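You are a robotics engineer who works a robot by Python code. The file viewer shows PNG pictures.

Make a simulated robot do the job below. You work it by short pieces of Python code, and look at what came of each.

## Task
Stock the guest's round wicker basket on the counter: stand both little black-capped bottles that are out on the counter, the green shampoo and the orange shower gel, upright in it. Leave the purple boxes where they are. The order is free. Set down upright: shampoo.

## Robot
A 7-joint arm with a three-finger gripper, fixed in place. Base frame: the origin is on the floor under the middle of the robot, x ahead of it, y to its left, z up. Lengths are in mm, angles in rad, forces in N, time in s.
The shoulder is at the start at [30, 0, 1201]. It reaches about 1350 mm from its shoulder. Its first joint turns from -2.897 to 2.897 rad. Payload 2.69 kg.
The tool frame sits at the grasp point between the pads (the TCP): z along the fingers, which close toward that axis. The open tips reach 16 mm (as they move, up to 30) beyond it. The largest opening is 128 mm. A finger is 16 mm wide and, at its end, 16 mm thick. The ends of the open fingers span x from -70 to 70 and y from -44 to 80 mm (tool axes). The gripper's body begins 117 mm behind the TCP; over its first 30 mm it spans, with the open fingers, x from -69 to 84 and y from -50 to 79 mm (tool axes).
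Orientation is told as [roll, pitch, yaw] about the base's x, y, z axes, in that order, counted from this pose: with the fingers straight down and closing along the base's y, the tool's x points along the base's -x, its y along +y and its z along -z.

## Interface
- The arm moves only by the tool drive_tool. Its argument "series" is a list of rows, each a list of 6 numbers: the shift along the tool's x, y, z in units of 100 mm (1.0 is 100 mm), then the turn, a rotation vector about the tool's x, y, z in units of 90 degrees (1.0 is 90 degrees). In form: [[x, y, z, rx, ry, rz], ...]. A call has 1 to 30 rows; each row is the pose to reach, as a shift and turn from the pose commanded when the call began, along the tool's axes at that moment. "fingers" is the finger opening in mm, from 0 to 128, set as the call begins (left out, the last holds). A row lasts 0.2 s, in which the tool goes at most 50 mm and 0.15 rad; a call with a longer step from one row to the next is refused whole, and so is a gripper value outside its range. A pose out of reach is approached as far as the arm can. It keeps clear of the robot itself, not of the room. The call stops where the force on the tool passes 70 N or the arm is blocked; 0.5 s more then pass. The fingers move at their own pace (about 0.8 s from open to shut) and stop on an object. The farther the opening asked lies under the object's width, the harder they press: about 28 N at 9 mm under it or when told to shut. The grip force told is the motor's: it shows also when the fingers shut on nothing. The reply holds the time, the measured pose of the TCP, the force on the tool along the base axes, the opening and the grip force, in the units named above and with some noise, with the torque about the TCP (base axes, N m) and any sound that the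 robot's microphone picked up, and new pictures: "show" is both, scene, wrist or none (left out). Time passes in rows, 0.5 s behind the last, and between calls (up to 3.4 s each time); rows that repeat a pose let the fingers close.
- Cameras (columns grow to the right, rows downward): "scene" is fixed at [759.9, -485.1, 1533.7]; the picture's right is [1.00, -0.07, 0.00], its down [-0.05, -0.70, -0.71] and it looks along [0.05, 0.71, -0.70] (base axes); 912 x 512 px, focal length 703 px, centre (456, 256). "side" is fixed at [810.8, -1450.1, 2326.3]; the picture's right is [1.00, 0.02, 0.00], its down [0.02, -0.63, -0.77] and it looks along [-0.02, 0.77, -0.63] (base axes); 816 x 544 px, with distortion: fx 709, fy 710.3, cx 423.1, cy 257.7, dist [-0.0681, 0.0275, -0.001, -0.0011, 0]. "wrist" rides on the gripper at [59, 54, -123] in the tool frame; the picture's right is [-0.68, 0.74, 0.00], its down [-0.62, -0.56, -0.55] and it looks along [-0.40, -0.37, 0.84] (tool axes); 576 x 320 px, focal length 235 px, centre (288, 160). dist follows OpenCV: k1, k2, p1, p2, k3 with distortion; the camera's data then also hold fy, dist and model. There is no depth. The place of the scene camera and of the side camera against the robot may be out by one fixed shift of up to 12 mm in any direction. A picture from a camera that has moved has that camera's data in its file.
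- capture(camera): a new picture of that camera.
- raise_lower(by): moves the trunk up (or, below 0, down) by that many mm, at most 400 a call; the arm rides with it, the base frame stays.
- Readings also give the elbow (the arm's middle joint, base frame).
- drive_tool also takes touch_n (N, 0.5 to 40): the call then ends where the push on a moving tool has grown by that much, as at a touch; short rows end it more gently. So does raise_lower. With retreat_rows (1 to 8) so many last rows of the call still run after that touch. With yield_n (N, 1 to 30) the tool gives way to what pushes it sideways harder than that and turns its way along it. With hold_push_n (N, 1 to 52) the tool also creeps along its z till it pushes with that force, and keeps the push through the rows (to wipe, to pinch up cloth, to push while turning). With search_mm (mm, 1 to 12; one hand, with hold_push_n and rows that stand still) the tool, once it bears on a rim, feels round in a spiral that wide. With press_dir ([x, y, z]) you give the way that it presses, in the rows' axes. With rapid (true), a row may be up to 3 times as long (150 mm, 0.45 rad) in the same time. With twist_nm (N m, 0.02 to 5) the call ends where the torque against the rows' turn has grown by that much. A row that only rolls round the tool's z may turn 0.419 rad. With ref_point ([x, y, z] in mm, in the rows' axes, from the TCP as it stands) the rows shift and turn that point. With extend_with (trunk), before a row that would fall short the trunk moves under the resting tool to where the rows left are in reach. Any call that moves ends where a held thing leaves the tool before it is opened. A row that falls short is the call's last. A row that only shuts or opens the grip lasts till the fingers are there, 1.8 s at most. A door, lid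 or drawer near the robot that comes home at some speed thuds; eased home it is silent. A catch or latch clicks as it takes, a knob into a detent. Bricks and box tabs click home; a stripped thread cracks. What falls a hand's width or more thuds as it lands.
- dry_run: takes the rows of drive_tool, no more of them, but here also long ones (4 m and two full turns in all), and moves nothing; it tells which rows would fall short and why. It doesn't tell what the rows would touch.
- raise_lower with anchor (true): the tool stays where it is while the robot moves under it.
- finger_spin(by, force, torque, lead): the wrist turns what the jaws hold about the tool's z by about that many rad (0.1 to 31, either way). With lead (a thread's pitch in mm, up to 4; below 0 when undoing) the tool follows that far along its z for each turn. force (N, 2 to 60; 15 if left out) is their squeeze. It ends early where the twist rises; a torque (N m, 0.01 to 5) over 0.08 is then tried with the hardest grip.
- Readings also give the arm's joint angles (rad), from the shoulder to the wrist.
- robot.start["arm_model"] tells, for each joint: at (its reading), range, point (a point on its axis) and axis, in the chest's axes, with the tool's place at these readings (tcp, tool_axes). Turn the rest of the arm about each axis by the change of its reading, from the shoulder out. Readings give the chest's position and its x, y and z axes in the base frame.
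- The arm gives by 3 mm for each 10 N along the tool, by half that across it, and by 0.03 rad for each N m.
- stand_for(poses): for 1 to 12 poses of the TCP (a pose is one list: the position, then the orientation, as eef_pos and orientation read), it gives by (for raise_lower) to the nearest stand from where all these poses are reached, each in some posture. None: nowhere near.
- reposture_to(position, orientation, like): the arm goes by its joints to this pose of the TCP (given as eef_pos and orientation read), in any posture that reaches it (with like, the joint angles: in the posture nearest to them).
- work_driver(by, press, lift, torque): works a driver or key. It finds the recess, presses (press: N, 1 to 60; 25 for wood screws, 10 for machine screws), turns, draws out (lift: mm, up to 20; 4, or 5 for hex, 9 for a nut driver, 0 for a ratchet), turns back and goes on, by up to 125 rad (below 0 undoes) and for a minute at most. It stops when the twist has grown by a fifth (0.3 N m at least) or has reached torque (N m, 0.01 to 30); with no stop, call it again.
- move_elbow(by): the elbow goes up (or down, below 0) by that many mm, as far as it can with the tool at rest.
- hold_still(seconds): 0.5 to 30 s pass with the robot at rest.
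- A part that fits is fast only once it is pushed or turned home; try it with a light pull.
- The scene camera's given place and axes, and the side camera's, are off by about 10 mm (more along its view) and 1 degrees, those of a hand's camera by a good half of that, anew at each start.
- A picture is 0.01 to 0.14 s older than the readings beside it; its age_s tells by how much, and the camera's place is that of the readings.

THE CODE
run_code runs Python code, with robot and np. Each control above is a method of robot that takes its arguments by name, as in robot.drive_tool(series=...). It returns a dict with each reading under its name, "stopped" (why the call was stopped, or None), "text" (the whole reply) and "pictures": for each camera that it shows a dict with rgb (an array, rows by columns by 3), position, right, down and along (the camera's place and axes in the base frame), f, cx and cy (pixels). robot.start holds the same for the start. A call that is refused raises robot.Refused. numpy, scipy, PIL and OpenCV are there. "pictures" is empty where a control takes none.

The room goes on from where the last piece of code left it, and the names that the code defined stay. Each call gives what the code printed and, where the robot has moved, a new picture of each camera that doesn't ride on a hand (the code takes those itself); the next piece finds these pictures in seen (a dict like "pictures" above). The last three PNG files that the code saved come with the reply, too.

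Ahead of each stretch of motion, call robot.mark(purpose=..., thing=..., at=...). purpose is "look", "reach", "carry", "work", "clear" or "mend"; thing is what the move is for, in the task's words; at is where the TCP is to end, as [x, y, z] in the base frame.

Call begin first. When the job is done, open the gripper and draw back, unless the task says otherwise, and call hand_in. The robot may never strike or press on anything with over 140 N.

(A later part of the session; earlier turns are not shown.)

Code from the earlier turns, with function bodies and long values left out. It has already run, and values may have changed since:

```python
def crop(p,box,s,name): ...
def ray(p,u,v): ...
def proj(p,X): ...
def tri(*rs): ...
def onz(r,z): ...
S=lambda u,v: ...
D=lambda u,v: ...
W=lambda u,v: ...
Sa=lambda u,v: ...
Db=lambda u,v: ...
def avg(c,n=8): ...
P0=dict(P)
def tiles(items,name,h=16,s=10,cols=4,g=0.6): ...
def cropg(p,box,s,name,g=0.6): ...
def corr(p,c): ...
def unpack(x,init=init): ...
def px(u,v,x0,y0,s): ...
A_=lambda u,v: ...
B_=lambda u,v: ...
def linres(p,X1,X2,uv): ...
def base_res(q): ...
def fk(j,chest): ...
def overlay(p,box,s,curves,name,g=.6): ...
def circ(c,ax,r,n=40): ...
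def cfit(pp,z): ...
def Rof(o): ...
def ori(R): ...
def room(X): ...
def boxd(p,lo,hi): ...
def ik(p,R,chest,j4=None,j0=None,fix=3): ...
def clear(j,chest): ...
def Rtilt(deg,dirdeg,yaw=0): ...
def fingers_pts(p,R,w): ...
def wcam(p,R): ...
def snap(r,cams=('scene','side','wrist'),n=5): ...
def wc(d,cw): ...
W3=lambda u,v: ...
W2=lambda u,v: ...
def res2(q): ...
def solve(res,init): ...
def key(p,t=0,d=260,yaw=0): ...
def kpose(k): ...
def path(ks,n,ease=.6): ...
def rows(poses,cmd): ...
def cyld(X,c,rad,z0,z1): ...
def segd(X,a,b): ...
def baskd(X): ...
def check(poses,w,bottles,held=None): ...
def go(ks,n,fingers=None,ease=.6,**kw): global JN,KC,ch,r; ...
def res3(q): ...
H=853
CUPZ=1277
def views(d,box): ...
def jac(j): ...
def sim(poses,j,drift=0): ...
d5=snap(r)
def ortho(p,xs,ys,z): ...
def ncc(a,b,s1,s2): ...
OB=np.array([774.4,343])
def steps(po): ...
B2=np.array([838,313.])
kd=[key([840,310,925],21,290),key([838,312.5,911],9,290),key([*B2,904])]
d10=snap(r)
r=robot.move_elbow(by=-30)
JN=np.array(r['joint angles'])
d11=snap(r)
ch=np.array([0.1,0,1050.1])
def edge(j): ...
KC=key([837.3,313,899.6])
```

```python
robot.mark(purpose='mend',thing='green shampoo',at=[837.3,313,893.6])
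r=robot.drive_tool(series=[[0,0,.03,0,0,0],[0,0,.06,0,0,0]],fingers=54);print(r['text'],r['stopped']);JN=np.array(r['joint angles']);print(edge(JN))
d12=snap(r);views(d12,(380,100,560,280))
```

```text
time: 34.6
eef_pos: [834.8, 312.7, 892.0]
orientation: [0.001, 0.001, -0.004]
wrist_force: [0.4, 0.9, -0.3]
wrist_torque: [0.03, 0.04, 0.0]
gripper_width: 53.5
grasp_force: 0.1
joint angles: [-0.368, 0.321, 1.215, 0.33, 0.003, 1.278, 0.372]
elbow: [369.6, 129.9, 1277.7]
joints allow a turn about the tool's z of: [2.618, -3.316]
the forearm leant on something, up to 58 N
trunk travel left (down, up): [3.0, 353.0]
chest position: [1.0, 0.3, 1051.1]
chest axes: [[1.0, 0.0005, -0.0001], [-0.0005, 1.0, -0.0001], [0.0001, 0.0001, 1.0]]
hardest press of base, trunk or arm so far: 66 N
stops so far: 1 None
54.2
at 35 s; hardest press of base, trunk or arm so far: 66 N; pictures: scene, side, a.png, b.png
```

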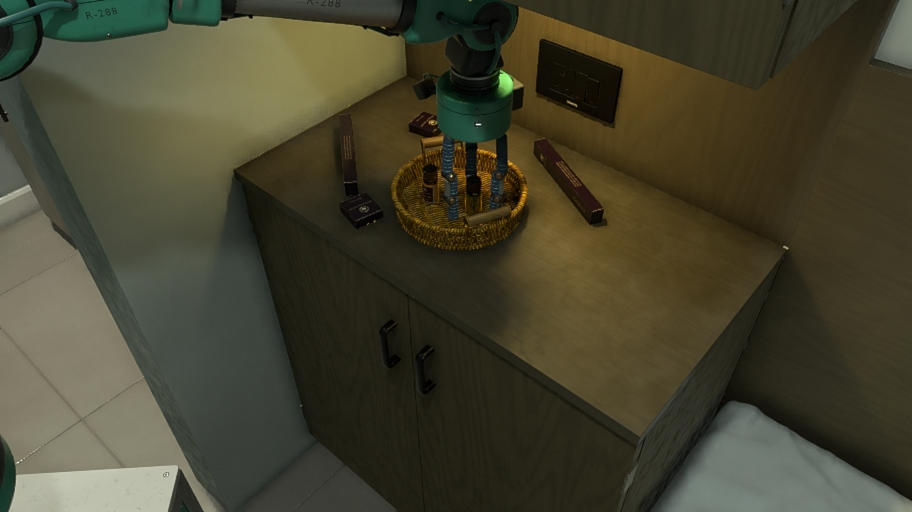

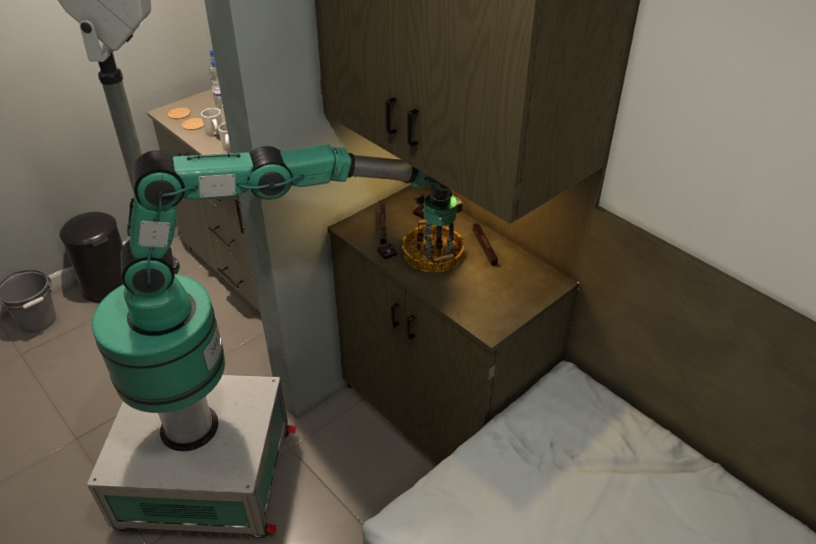

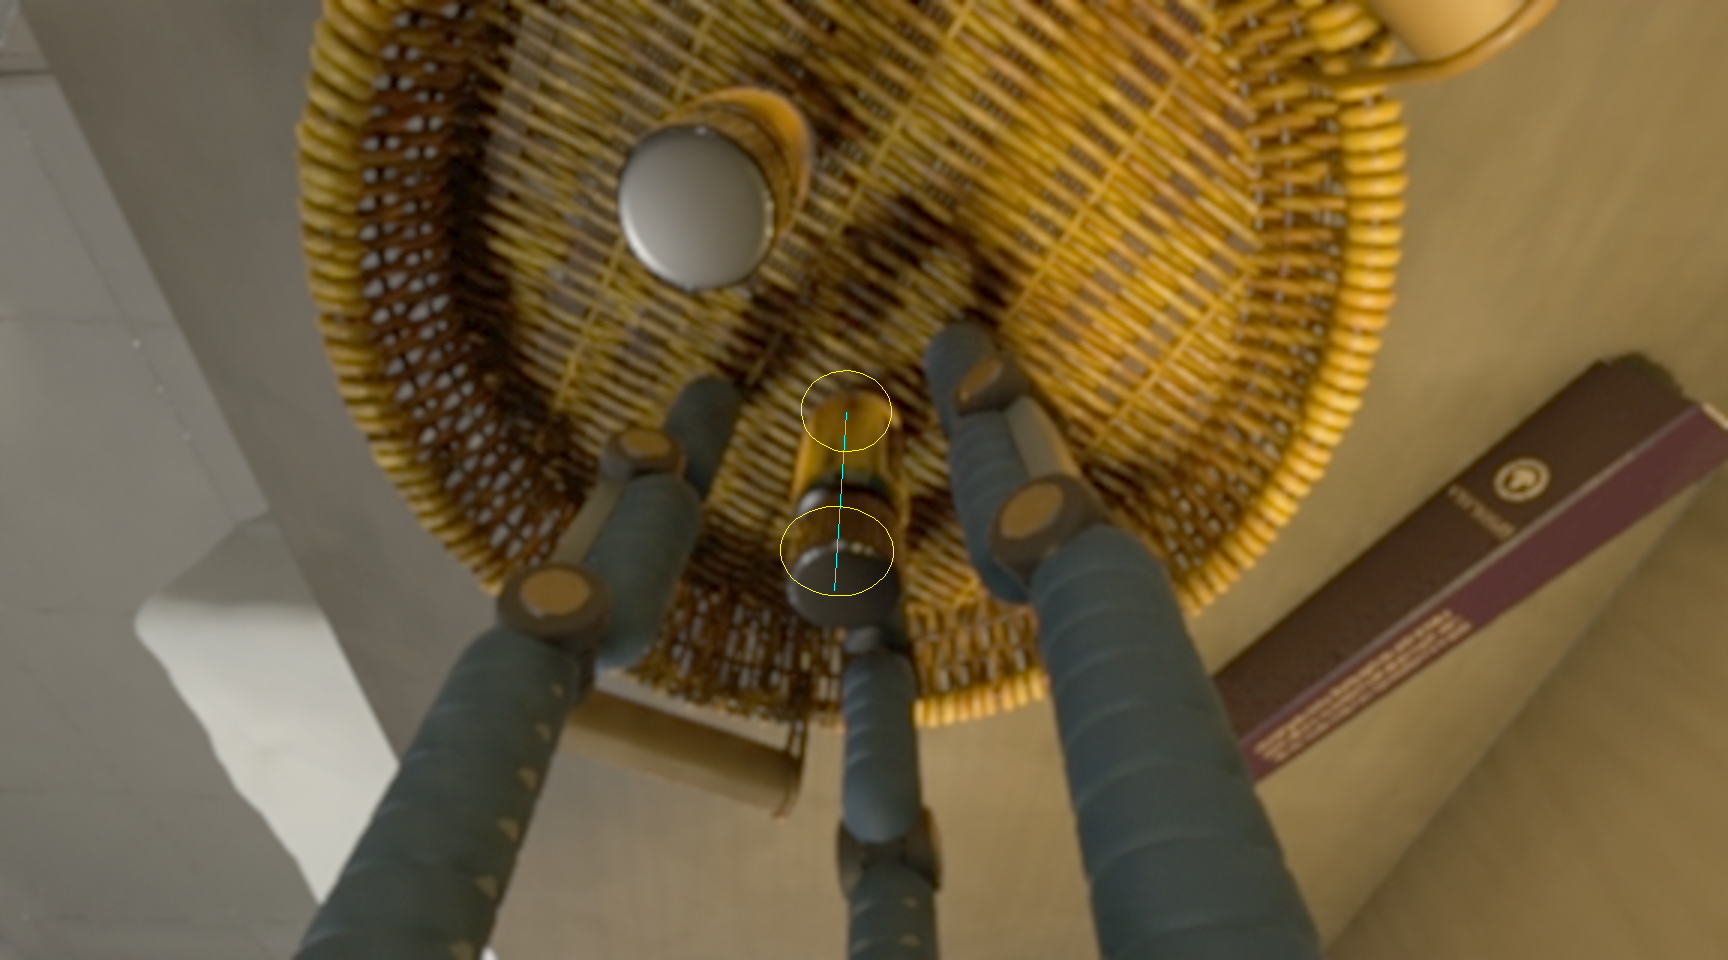

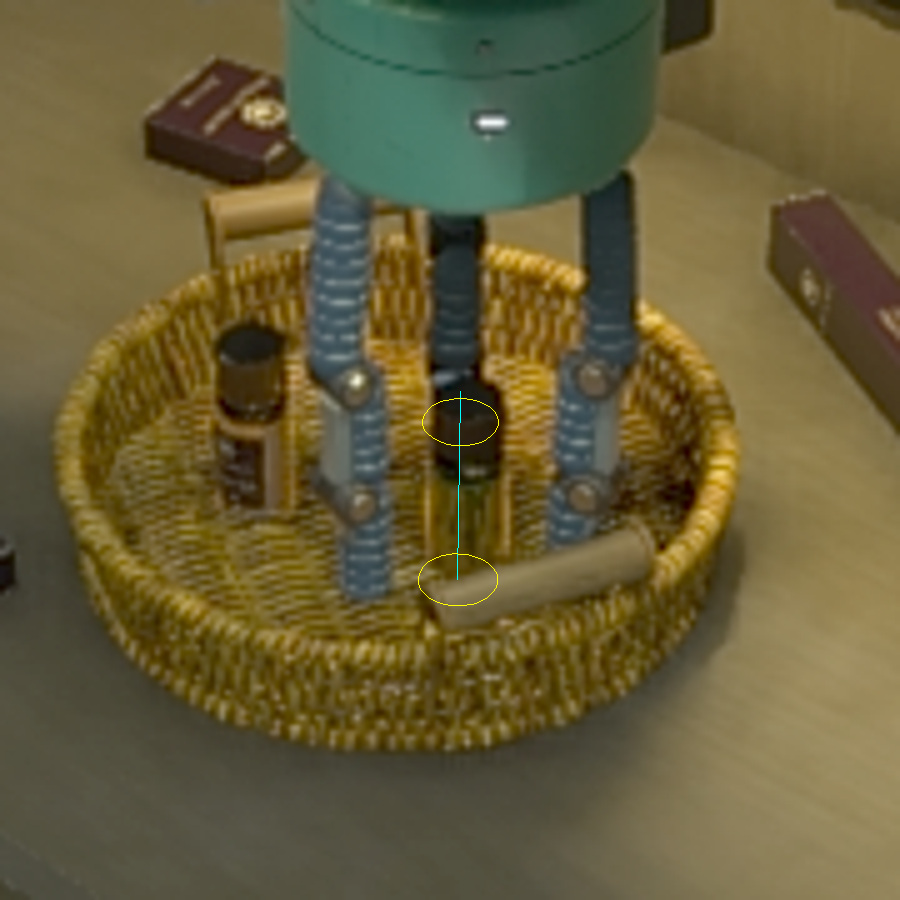

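```python
KC=key([835,312.7,892.2]);ch=np.array(r['chest position']);GB=np.array([837,313.])
ks=[key([836,315,897],10,266),key([837,316,909],21,266),key([837,311,935],33,268),key([833,290,968],40,272),key([795,215,985],40,280),key([735,110,995],32,290)]
po=path([KC]+ks,15,.4);check(po,54,[OB,GB]);steps(po)
print(edge(JN))
for dr in(.008,.025):print([(j[3].round(2).item(),edge(j).item(),clear(j,ch)[0]) for j in sim(po,JN,dr)])
```

```text
[836. 314. 894.] tilt 5 j3 1.37 cup (35, 95) 6 bot [32, 11] bask 16 low 9
[836. 315. 898.] tilt 11 j3 1.41 cup (37, 105) 14 bot [31, 11] bask 16 low 11
[837. 316. 904.] tilt 18 j3 1.45 cup (38, 116) 23 bot [29, 11] bask 16 low 16
[837. 316. 915.] tilt 24 j3 1.49 cup (40, 129) 25 bot [27, 10] bask 18 low 26
[837. 312. 930.] tilt 31 j3 1.51 cup (45, 141) 29 bot [27, 10] bask 24 low 41
[836. 304. 952.] tilt 37 j3 1.52 cup (37, 154) 34 bot [31, 12] bask 31 low 63
[832. 287. 970.] tilt 40 j3 1.51 cup (26, 164) 27 bot [48, 25] bask 35 low 80
[821. 263. 977.] tilt 40 j3 1.52 cup (19, 173) 20 bot [70, 41] bask 27 low 86
[805. 234. 982.] tilt 40 j3 1.55 cup (16, 182) 16 bot [87, 66] bask 25 low 91
[791. 208. 986.] tilt 40 j3 1.58 cup (22, 191) 21 bot [104, 93] bask 33 low 94
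[778. 184. 989.] tilt 39 j3 1.61 cup (31, 197) 29 bot [123, 114] bask 51 low 96
[765. 162. 992.] tilt 37 j3 1.63 cup (39, 202) 38 bot [142, 135] bask 73 low 98
[754. 142. 994.] tilt 36 j3 1.65 cup (48, 206) 47 bot [161, 155] bask 94 low 100
[744. 124. 995.] tilt 34 j3 1.66 cup (56, 209) 55 bot [178, 173] bask 114 low 101
[735. 110. 995.] tilt 32 j3 1.66 cup (64, 211) 62 bot [192, 188] bask 124 low 101
33.120646126810925 0.12171249005165638 every row is in reach
53.0
[(0.35, 55.8, 23), (0.37, 60.7, 30), (0.38, 67.8, 31), (0.39, 76.0, 32), (0.4, 83.8, 37), (0.41, 86.4, 37), (0.42, 83.9, 27), (0.44, 83.9, 19), (0.47, 88.9, 16), (0.5, 97.8, 21), (0.53, 106.8, 30), (0.56, 115.4, 38), (0.59, 123.5, 47), (0.61, 131.3, 55), (0.63, 138.3, 62)]
[(0.37, 54.8, 22), (0.4, 58.9, 28), (0.44, 65.4, 29), (0.47, 73.2, 30), (0.49, 80.9, 34), (0.52, 83.8, 37), (0.54, 81.8, 27), (0.58, 82.5, 19), (0.63, 88.8, 16), (0.68, 97.8, 21), (0.73, 106.8, 29), (0.77, 115.4, 38), (0.81, 123.5, 46), (0.86, 131.3, 54), (0.9, 138.3, 62)]
at 35 s; hardest press of base, trunk or arm so far: 66 N; pictures: scene, side
```

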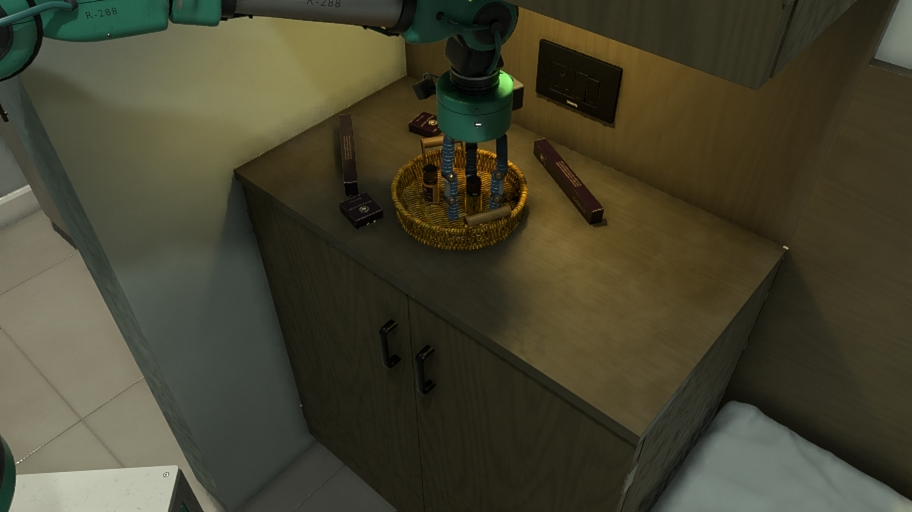

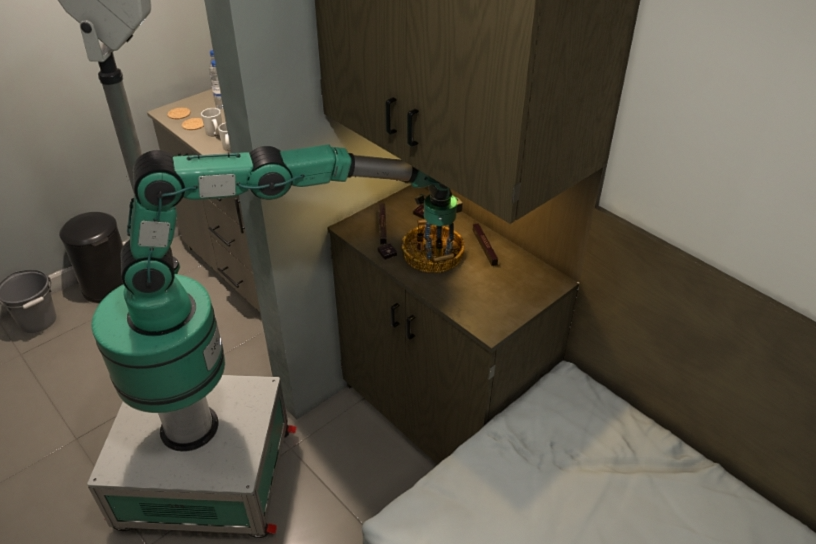

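```python
ks=[key([836,315,896.5],10,266),key([837,316,908],21,266),key([837,311,935],34,268),key([833,289,966],44,270),key([800,200,974],45,275),key([755,10,980],38,285)]
po=path([KC]+ks,18,.4);steps(po)
js=sim(po,JN,.02);E=[edge(j).item() for j in js];C=[clear(j,ch)[0] for j in js]
Fb=[round(min(min(cyld(X,b,12,H,H+66) for b in(OB,GB))-r_ for X,r_ in fingers_pts(p,R,54))) for p,R in po]
Fk=[round(min(baskd(X)-r_ for X,r_ in fingers_pts(p,R,54))) for p,R in po]
print(E,C,Fb,Fk,sep='\n')
if min(E)>54 and min(C[2:])>=28 and min(Fb)>=8 and min(Fk)>=12:
    robot.mark(purpose='clear',thing='green shampoo',at=[755,10,980])
    go(ks,18,ease=.4)
    d13=snap(r);cropg(d13['scene'],(320,90,640,290),5,'a.png');cropg(P0['scene'],(320,90,640,290),5,'b.png');cropg(d13['side'],(360,180,530,310),7,'c.png')
```

```text
34.92954541255539 0.12017581390194562 every row is in reach
[55.3, 59.8, 66.4, 74.3, 82.4, 91.3, 101.2, 106.8, 118.0, 132.2, 146.4, 160.5, 174.0, 186.6, 198.1, 208.4, 217.2, 224.5]
[23, 28, 30, 32, 36, 45, 42, 40, 43, 54, 67, 81, 95, 107, 119, 129, 138, 146]
[11, 11, 11, 10, 10, 11, 19, 31, 55, 81, 105, 131, 157, 182, 205, 227, 246, 263]
[16, 16, 16, 17, 22, 30, 33, 27, 16, 23, 43, 69, 94, 115, 135, 155, 173, 188]
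time: 38.7
eef_pos: [754.4, 8.3, 978.7]
orientation: [0.655, 0.16, 0.048]
wrist_force: [-0.3, 0.1, 0.4]
wrist_torque: [-0.05, -0.02, -0.01]
gripper_width: 53.5
grasp_force: 0.0
joint angles: [0.206, 0.031, 1.417, 0.442, 0.592, 1.587, -0.293]
elbow: [311.6, -60.1, 1317.5]
joints allow a turn about the tool's z of: [3.316, -2.793]
trunk travel left (down, up): [3.0, 353.0]
chest position: [0.9, 0.4, 1051.5]
chest axes: [[1.0, 0.0005, 0.0], [-0.0005, 1.0, -0.0001], [0.0, 0.0001, 1.0]]
hardest press of base, trunk or arm so far: 66 N
stops so far: 1 None (150, 249, np.float64(18.3))
at 39 s; hardest press of base, trunk or arm so far: 66 N; pictures: scene, side, a.png, b.png, c.png
```

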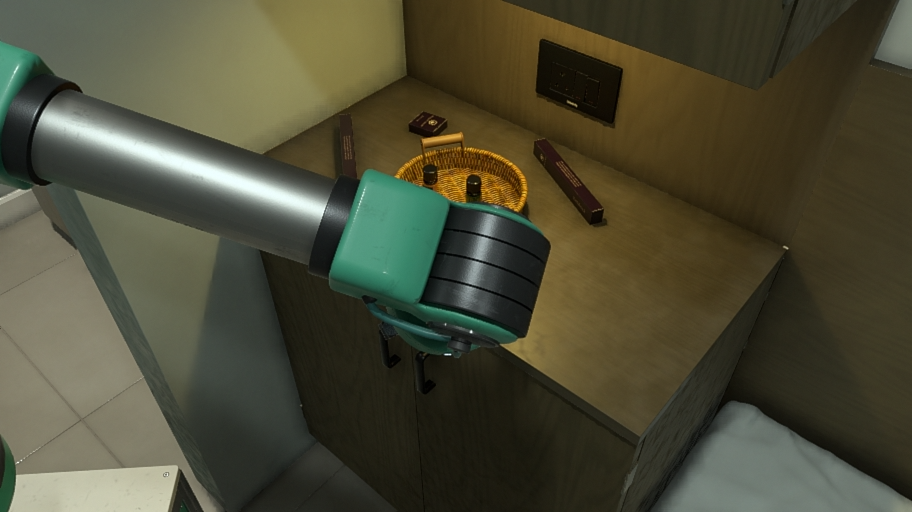

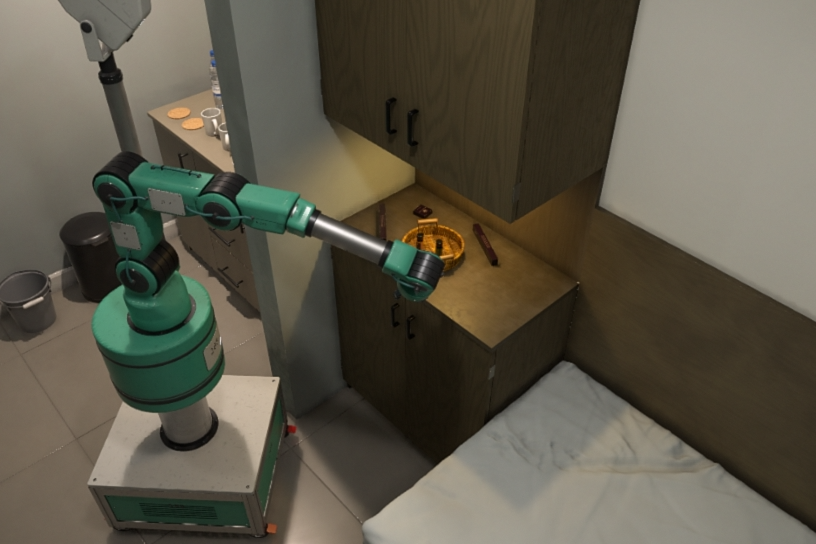

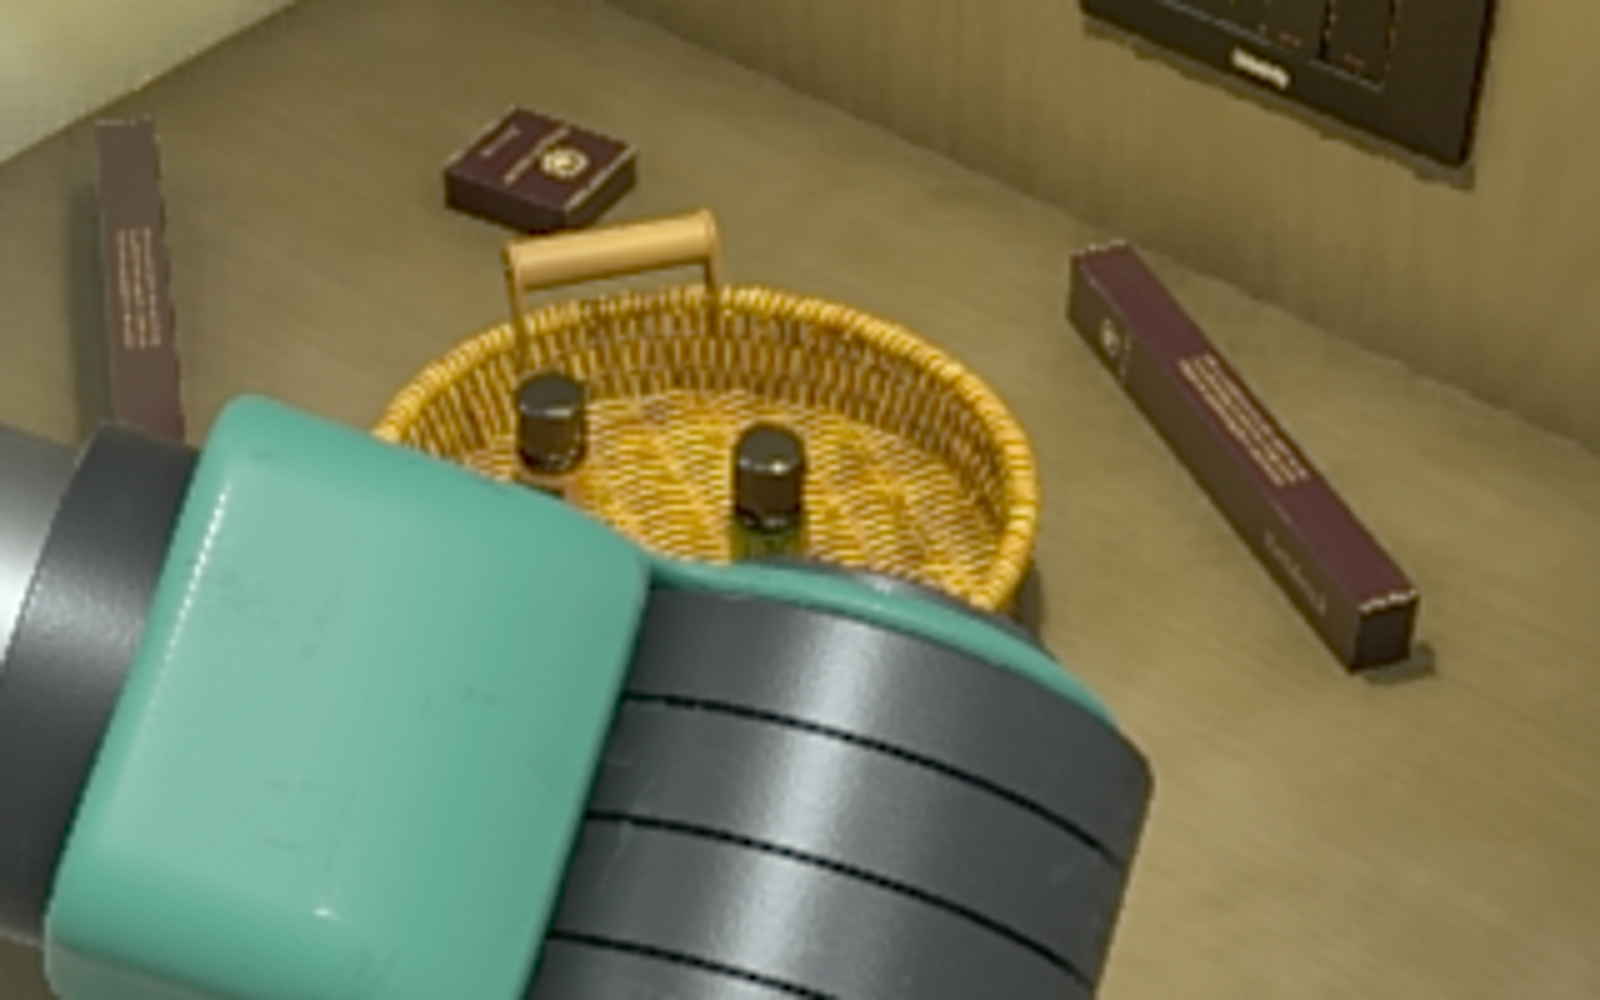

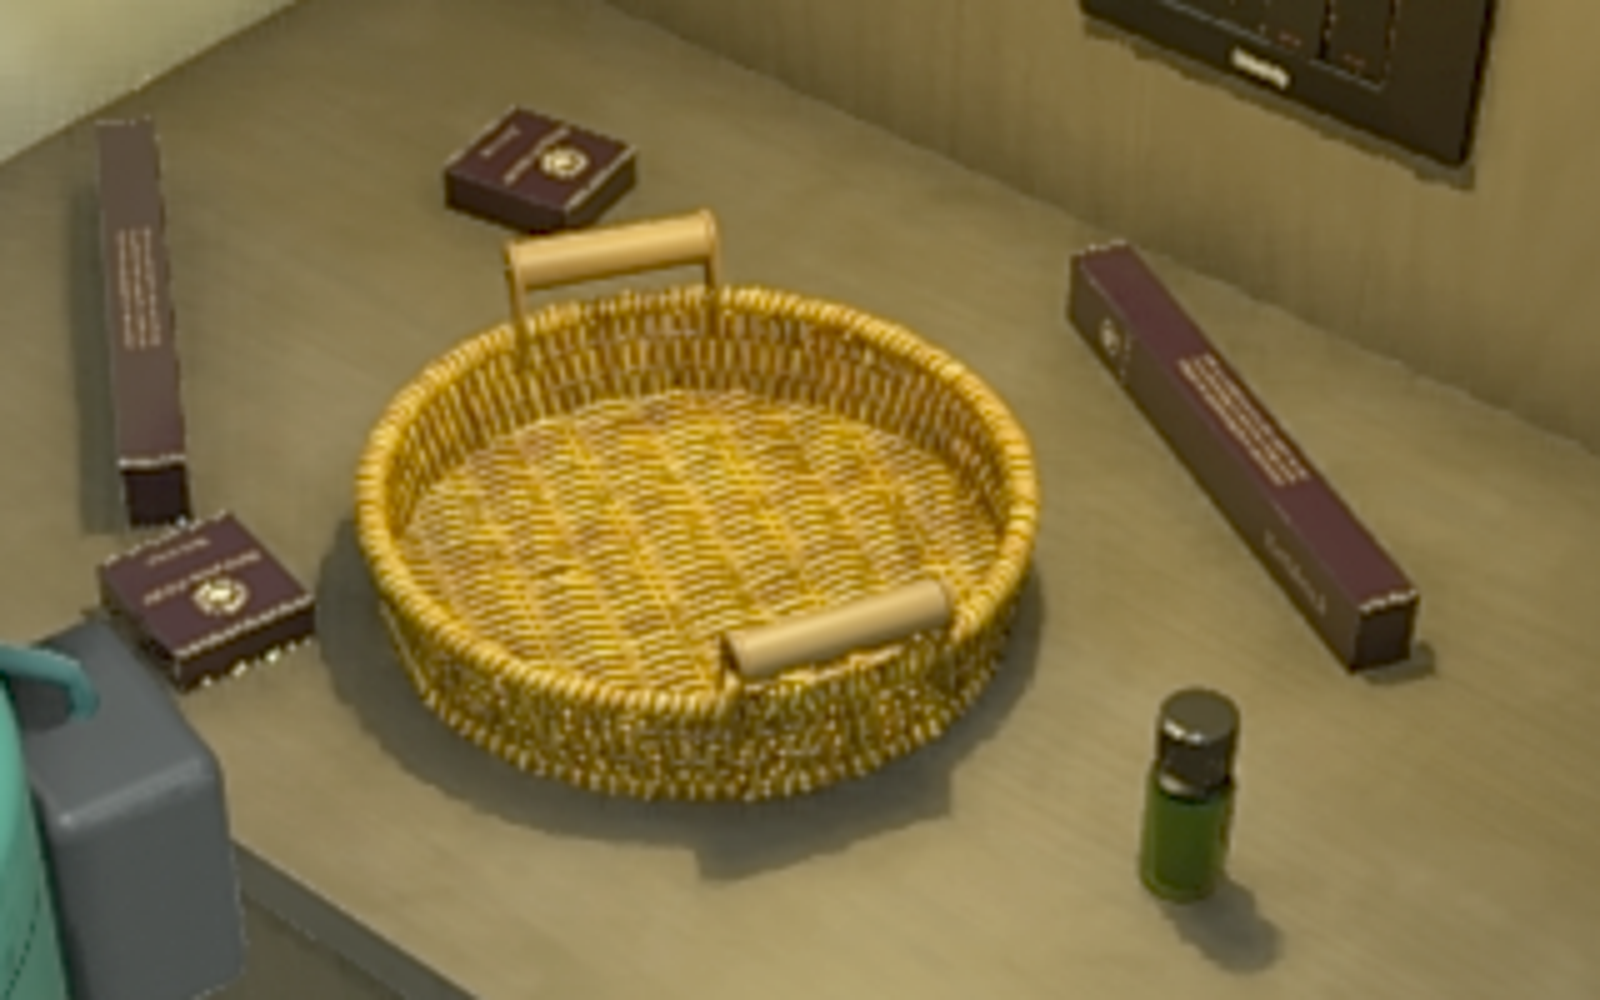

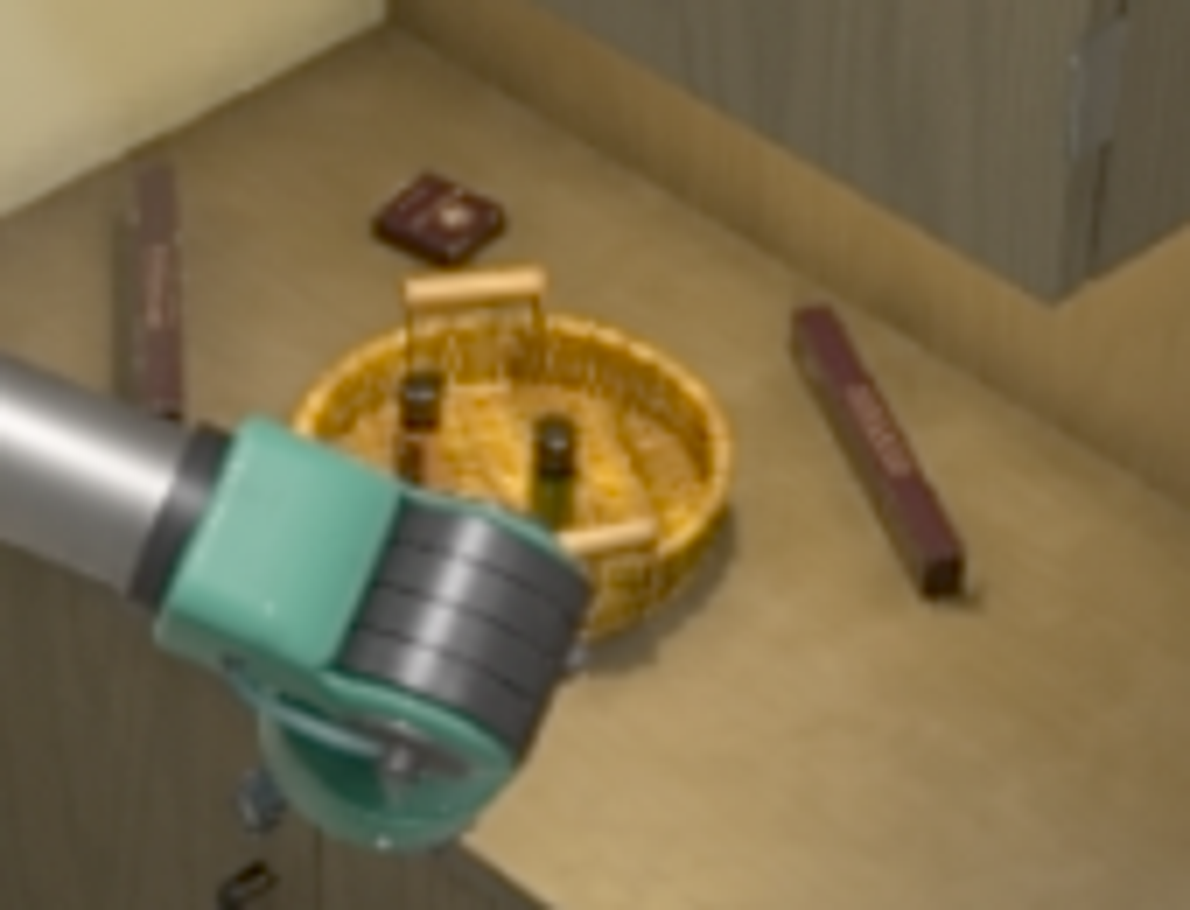

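Request:
hand_in()

```text
Handed in.
```

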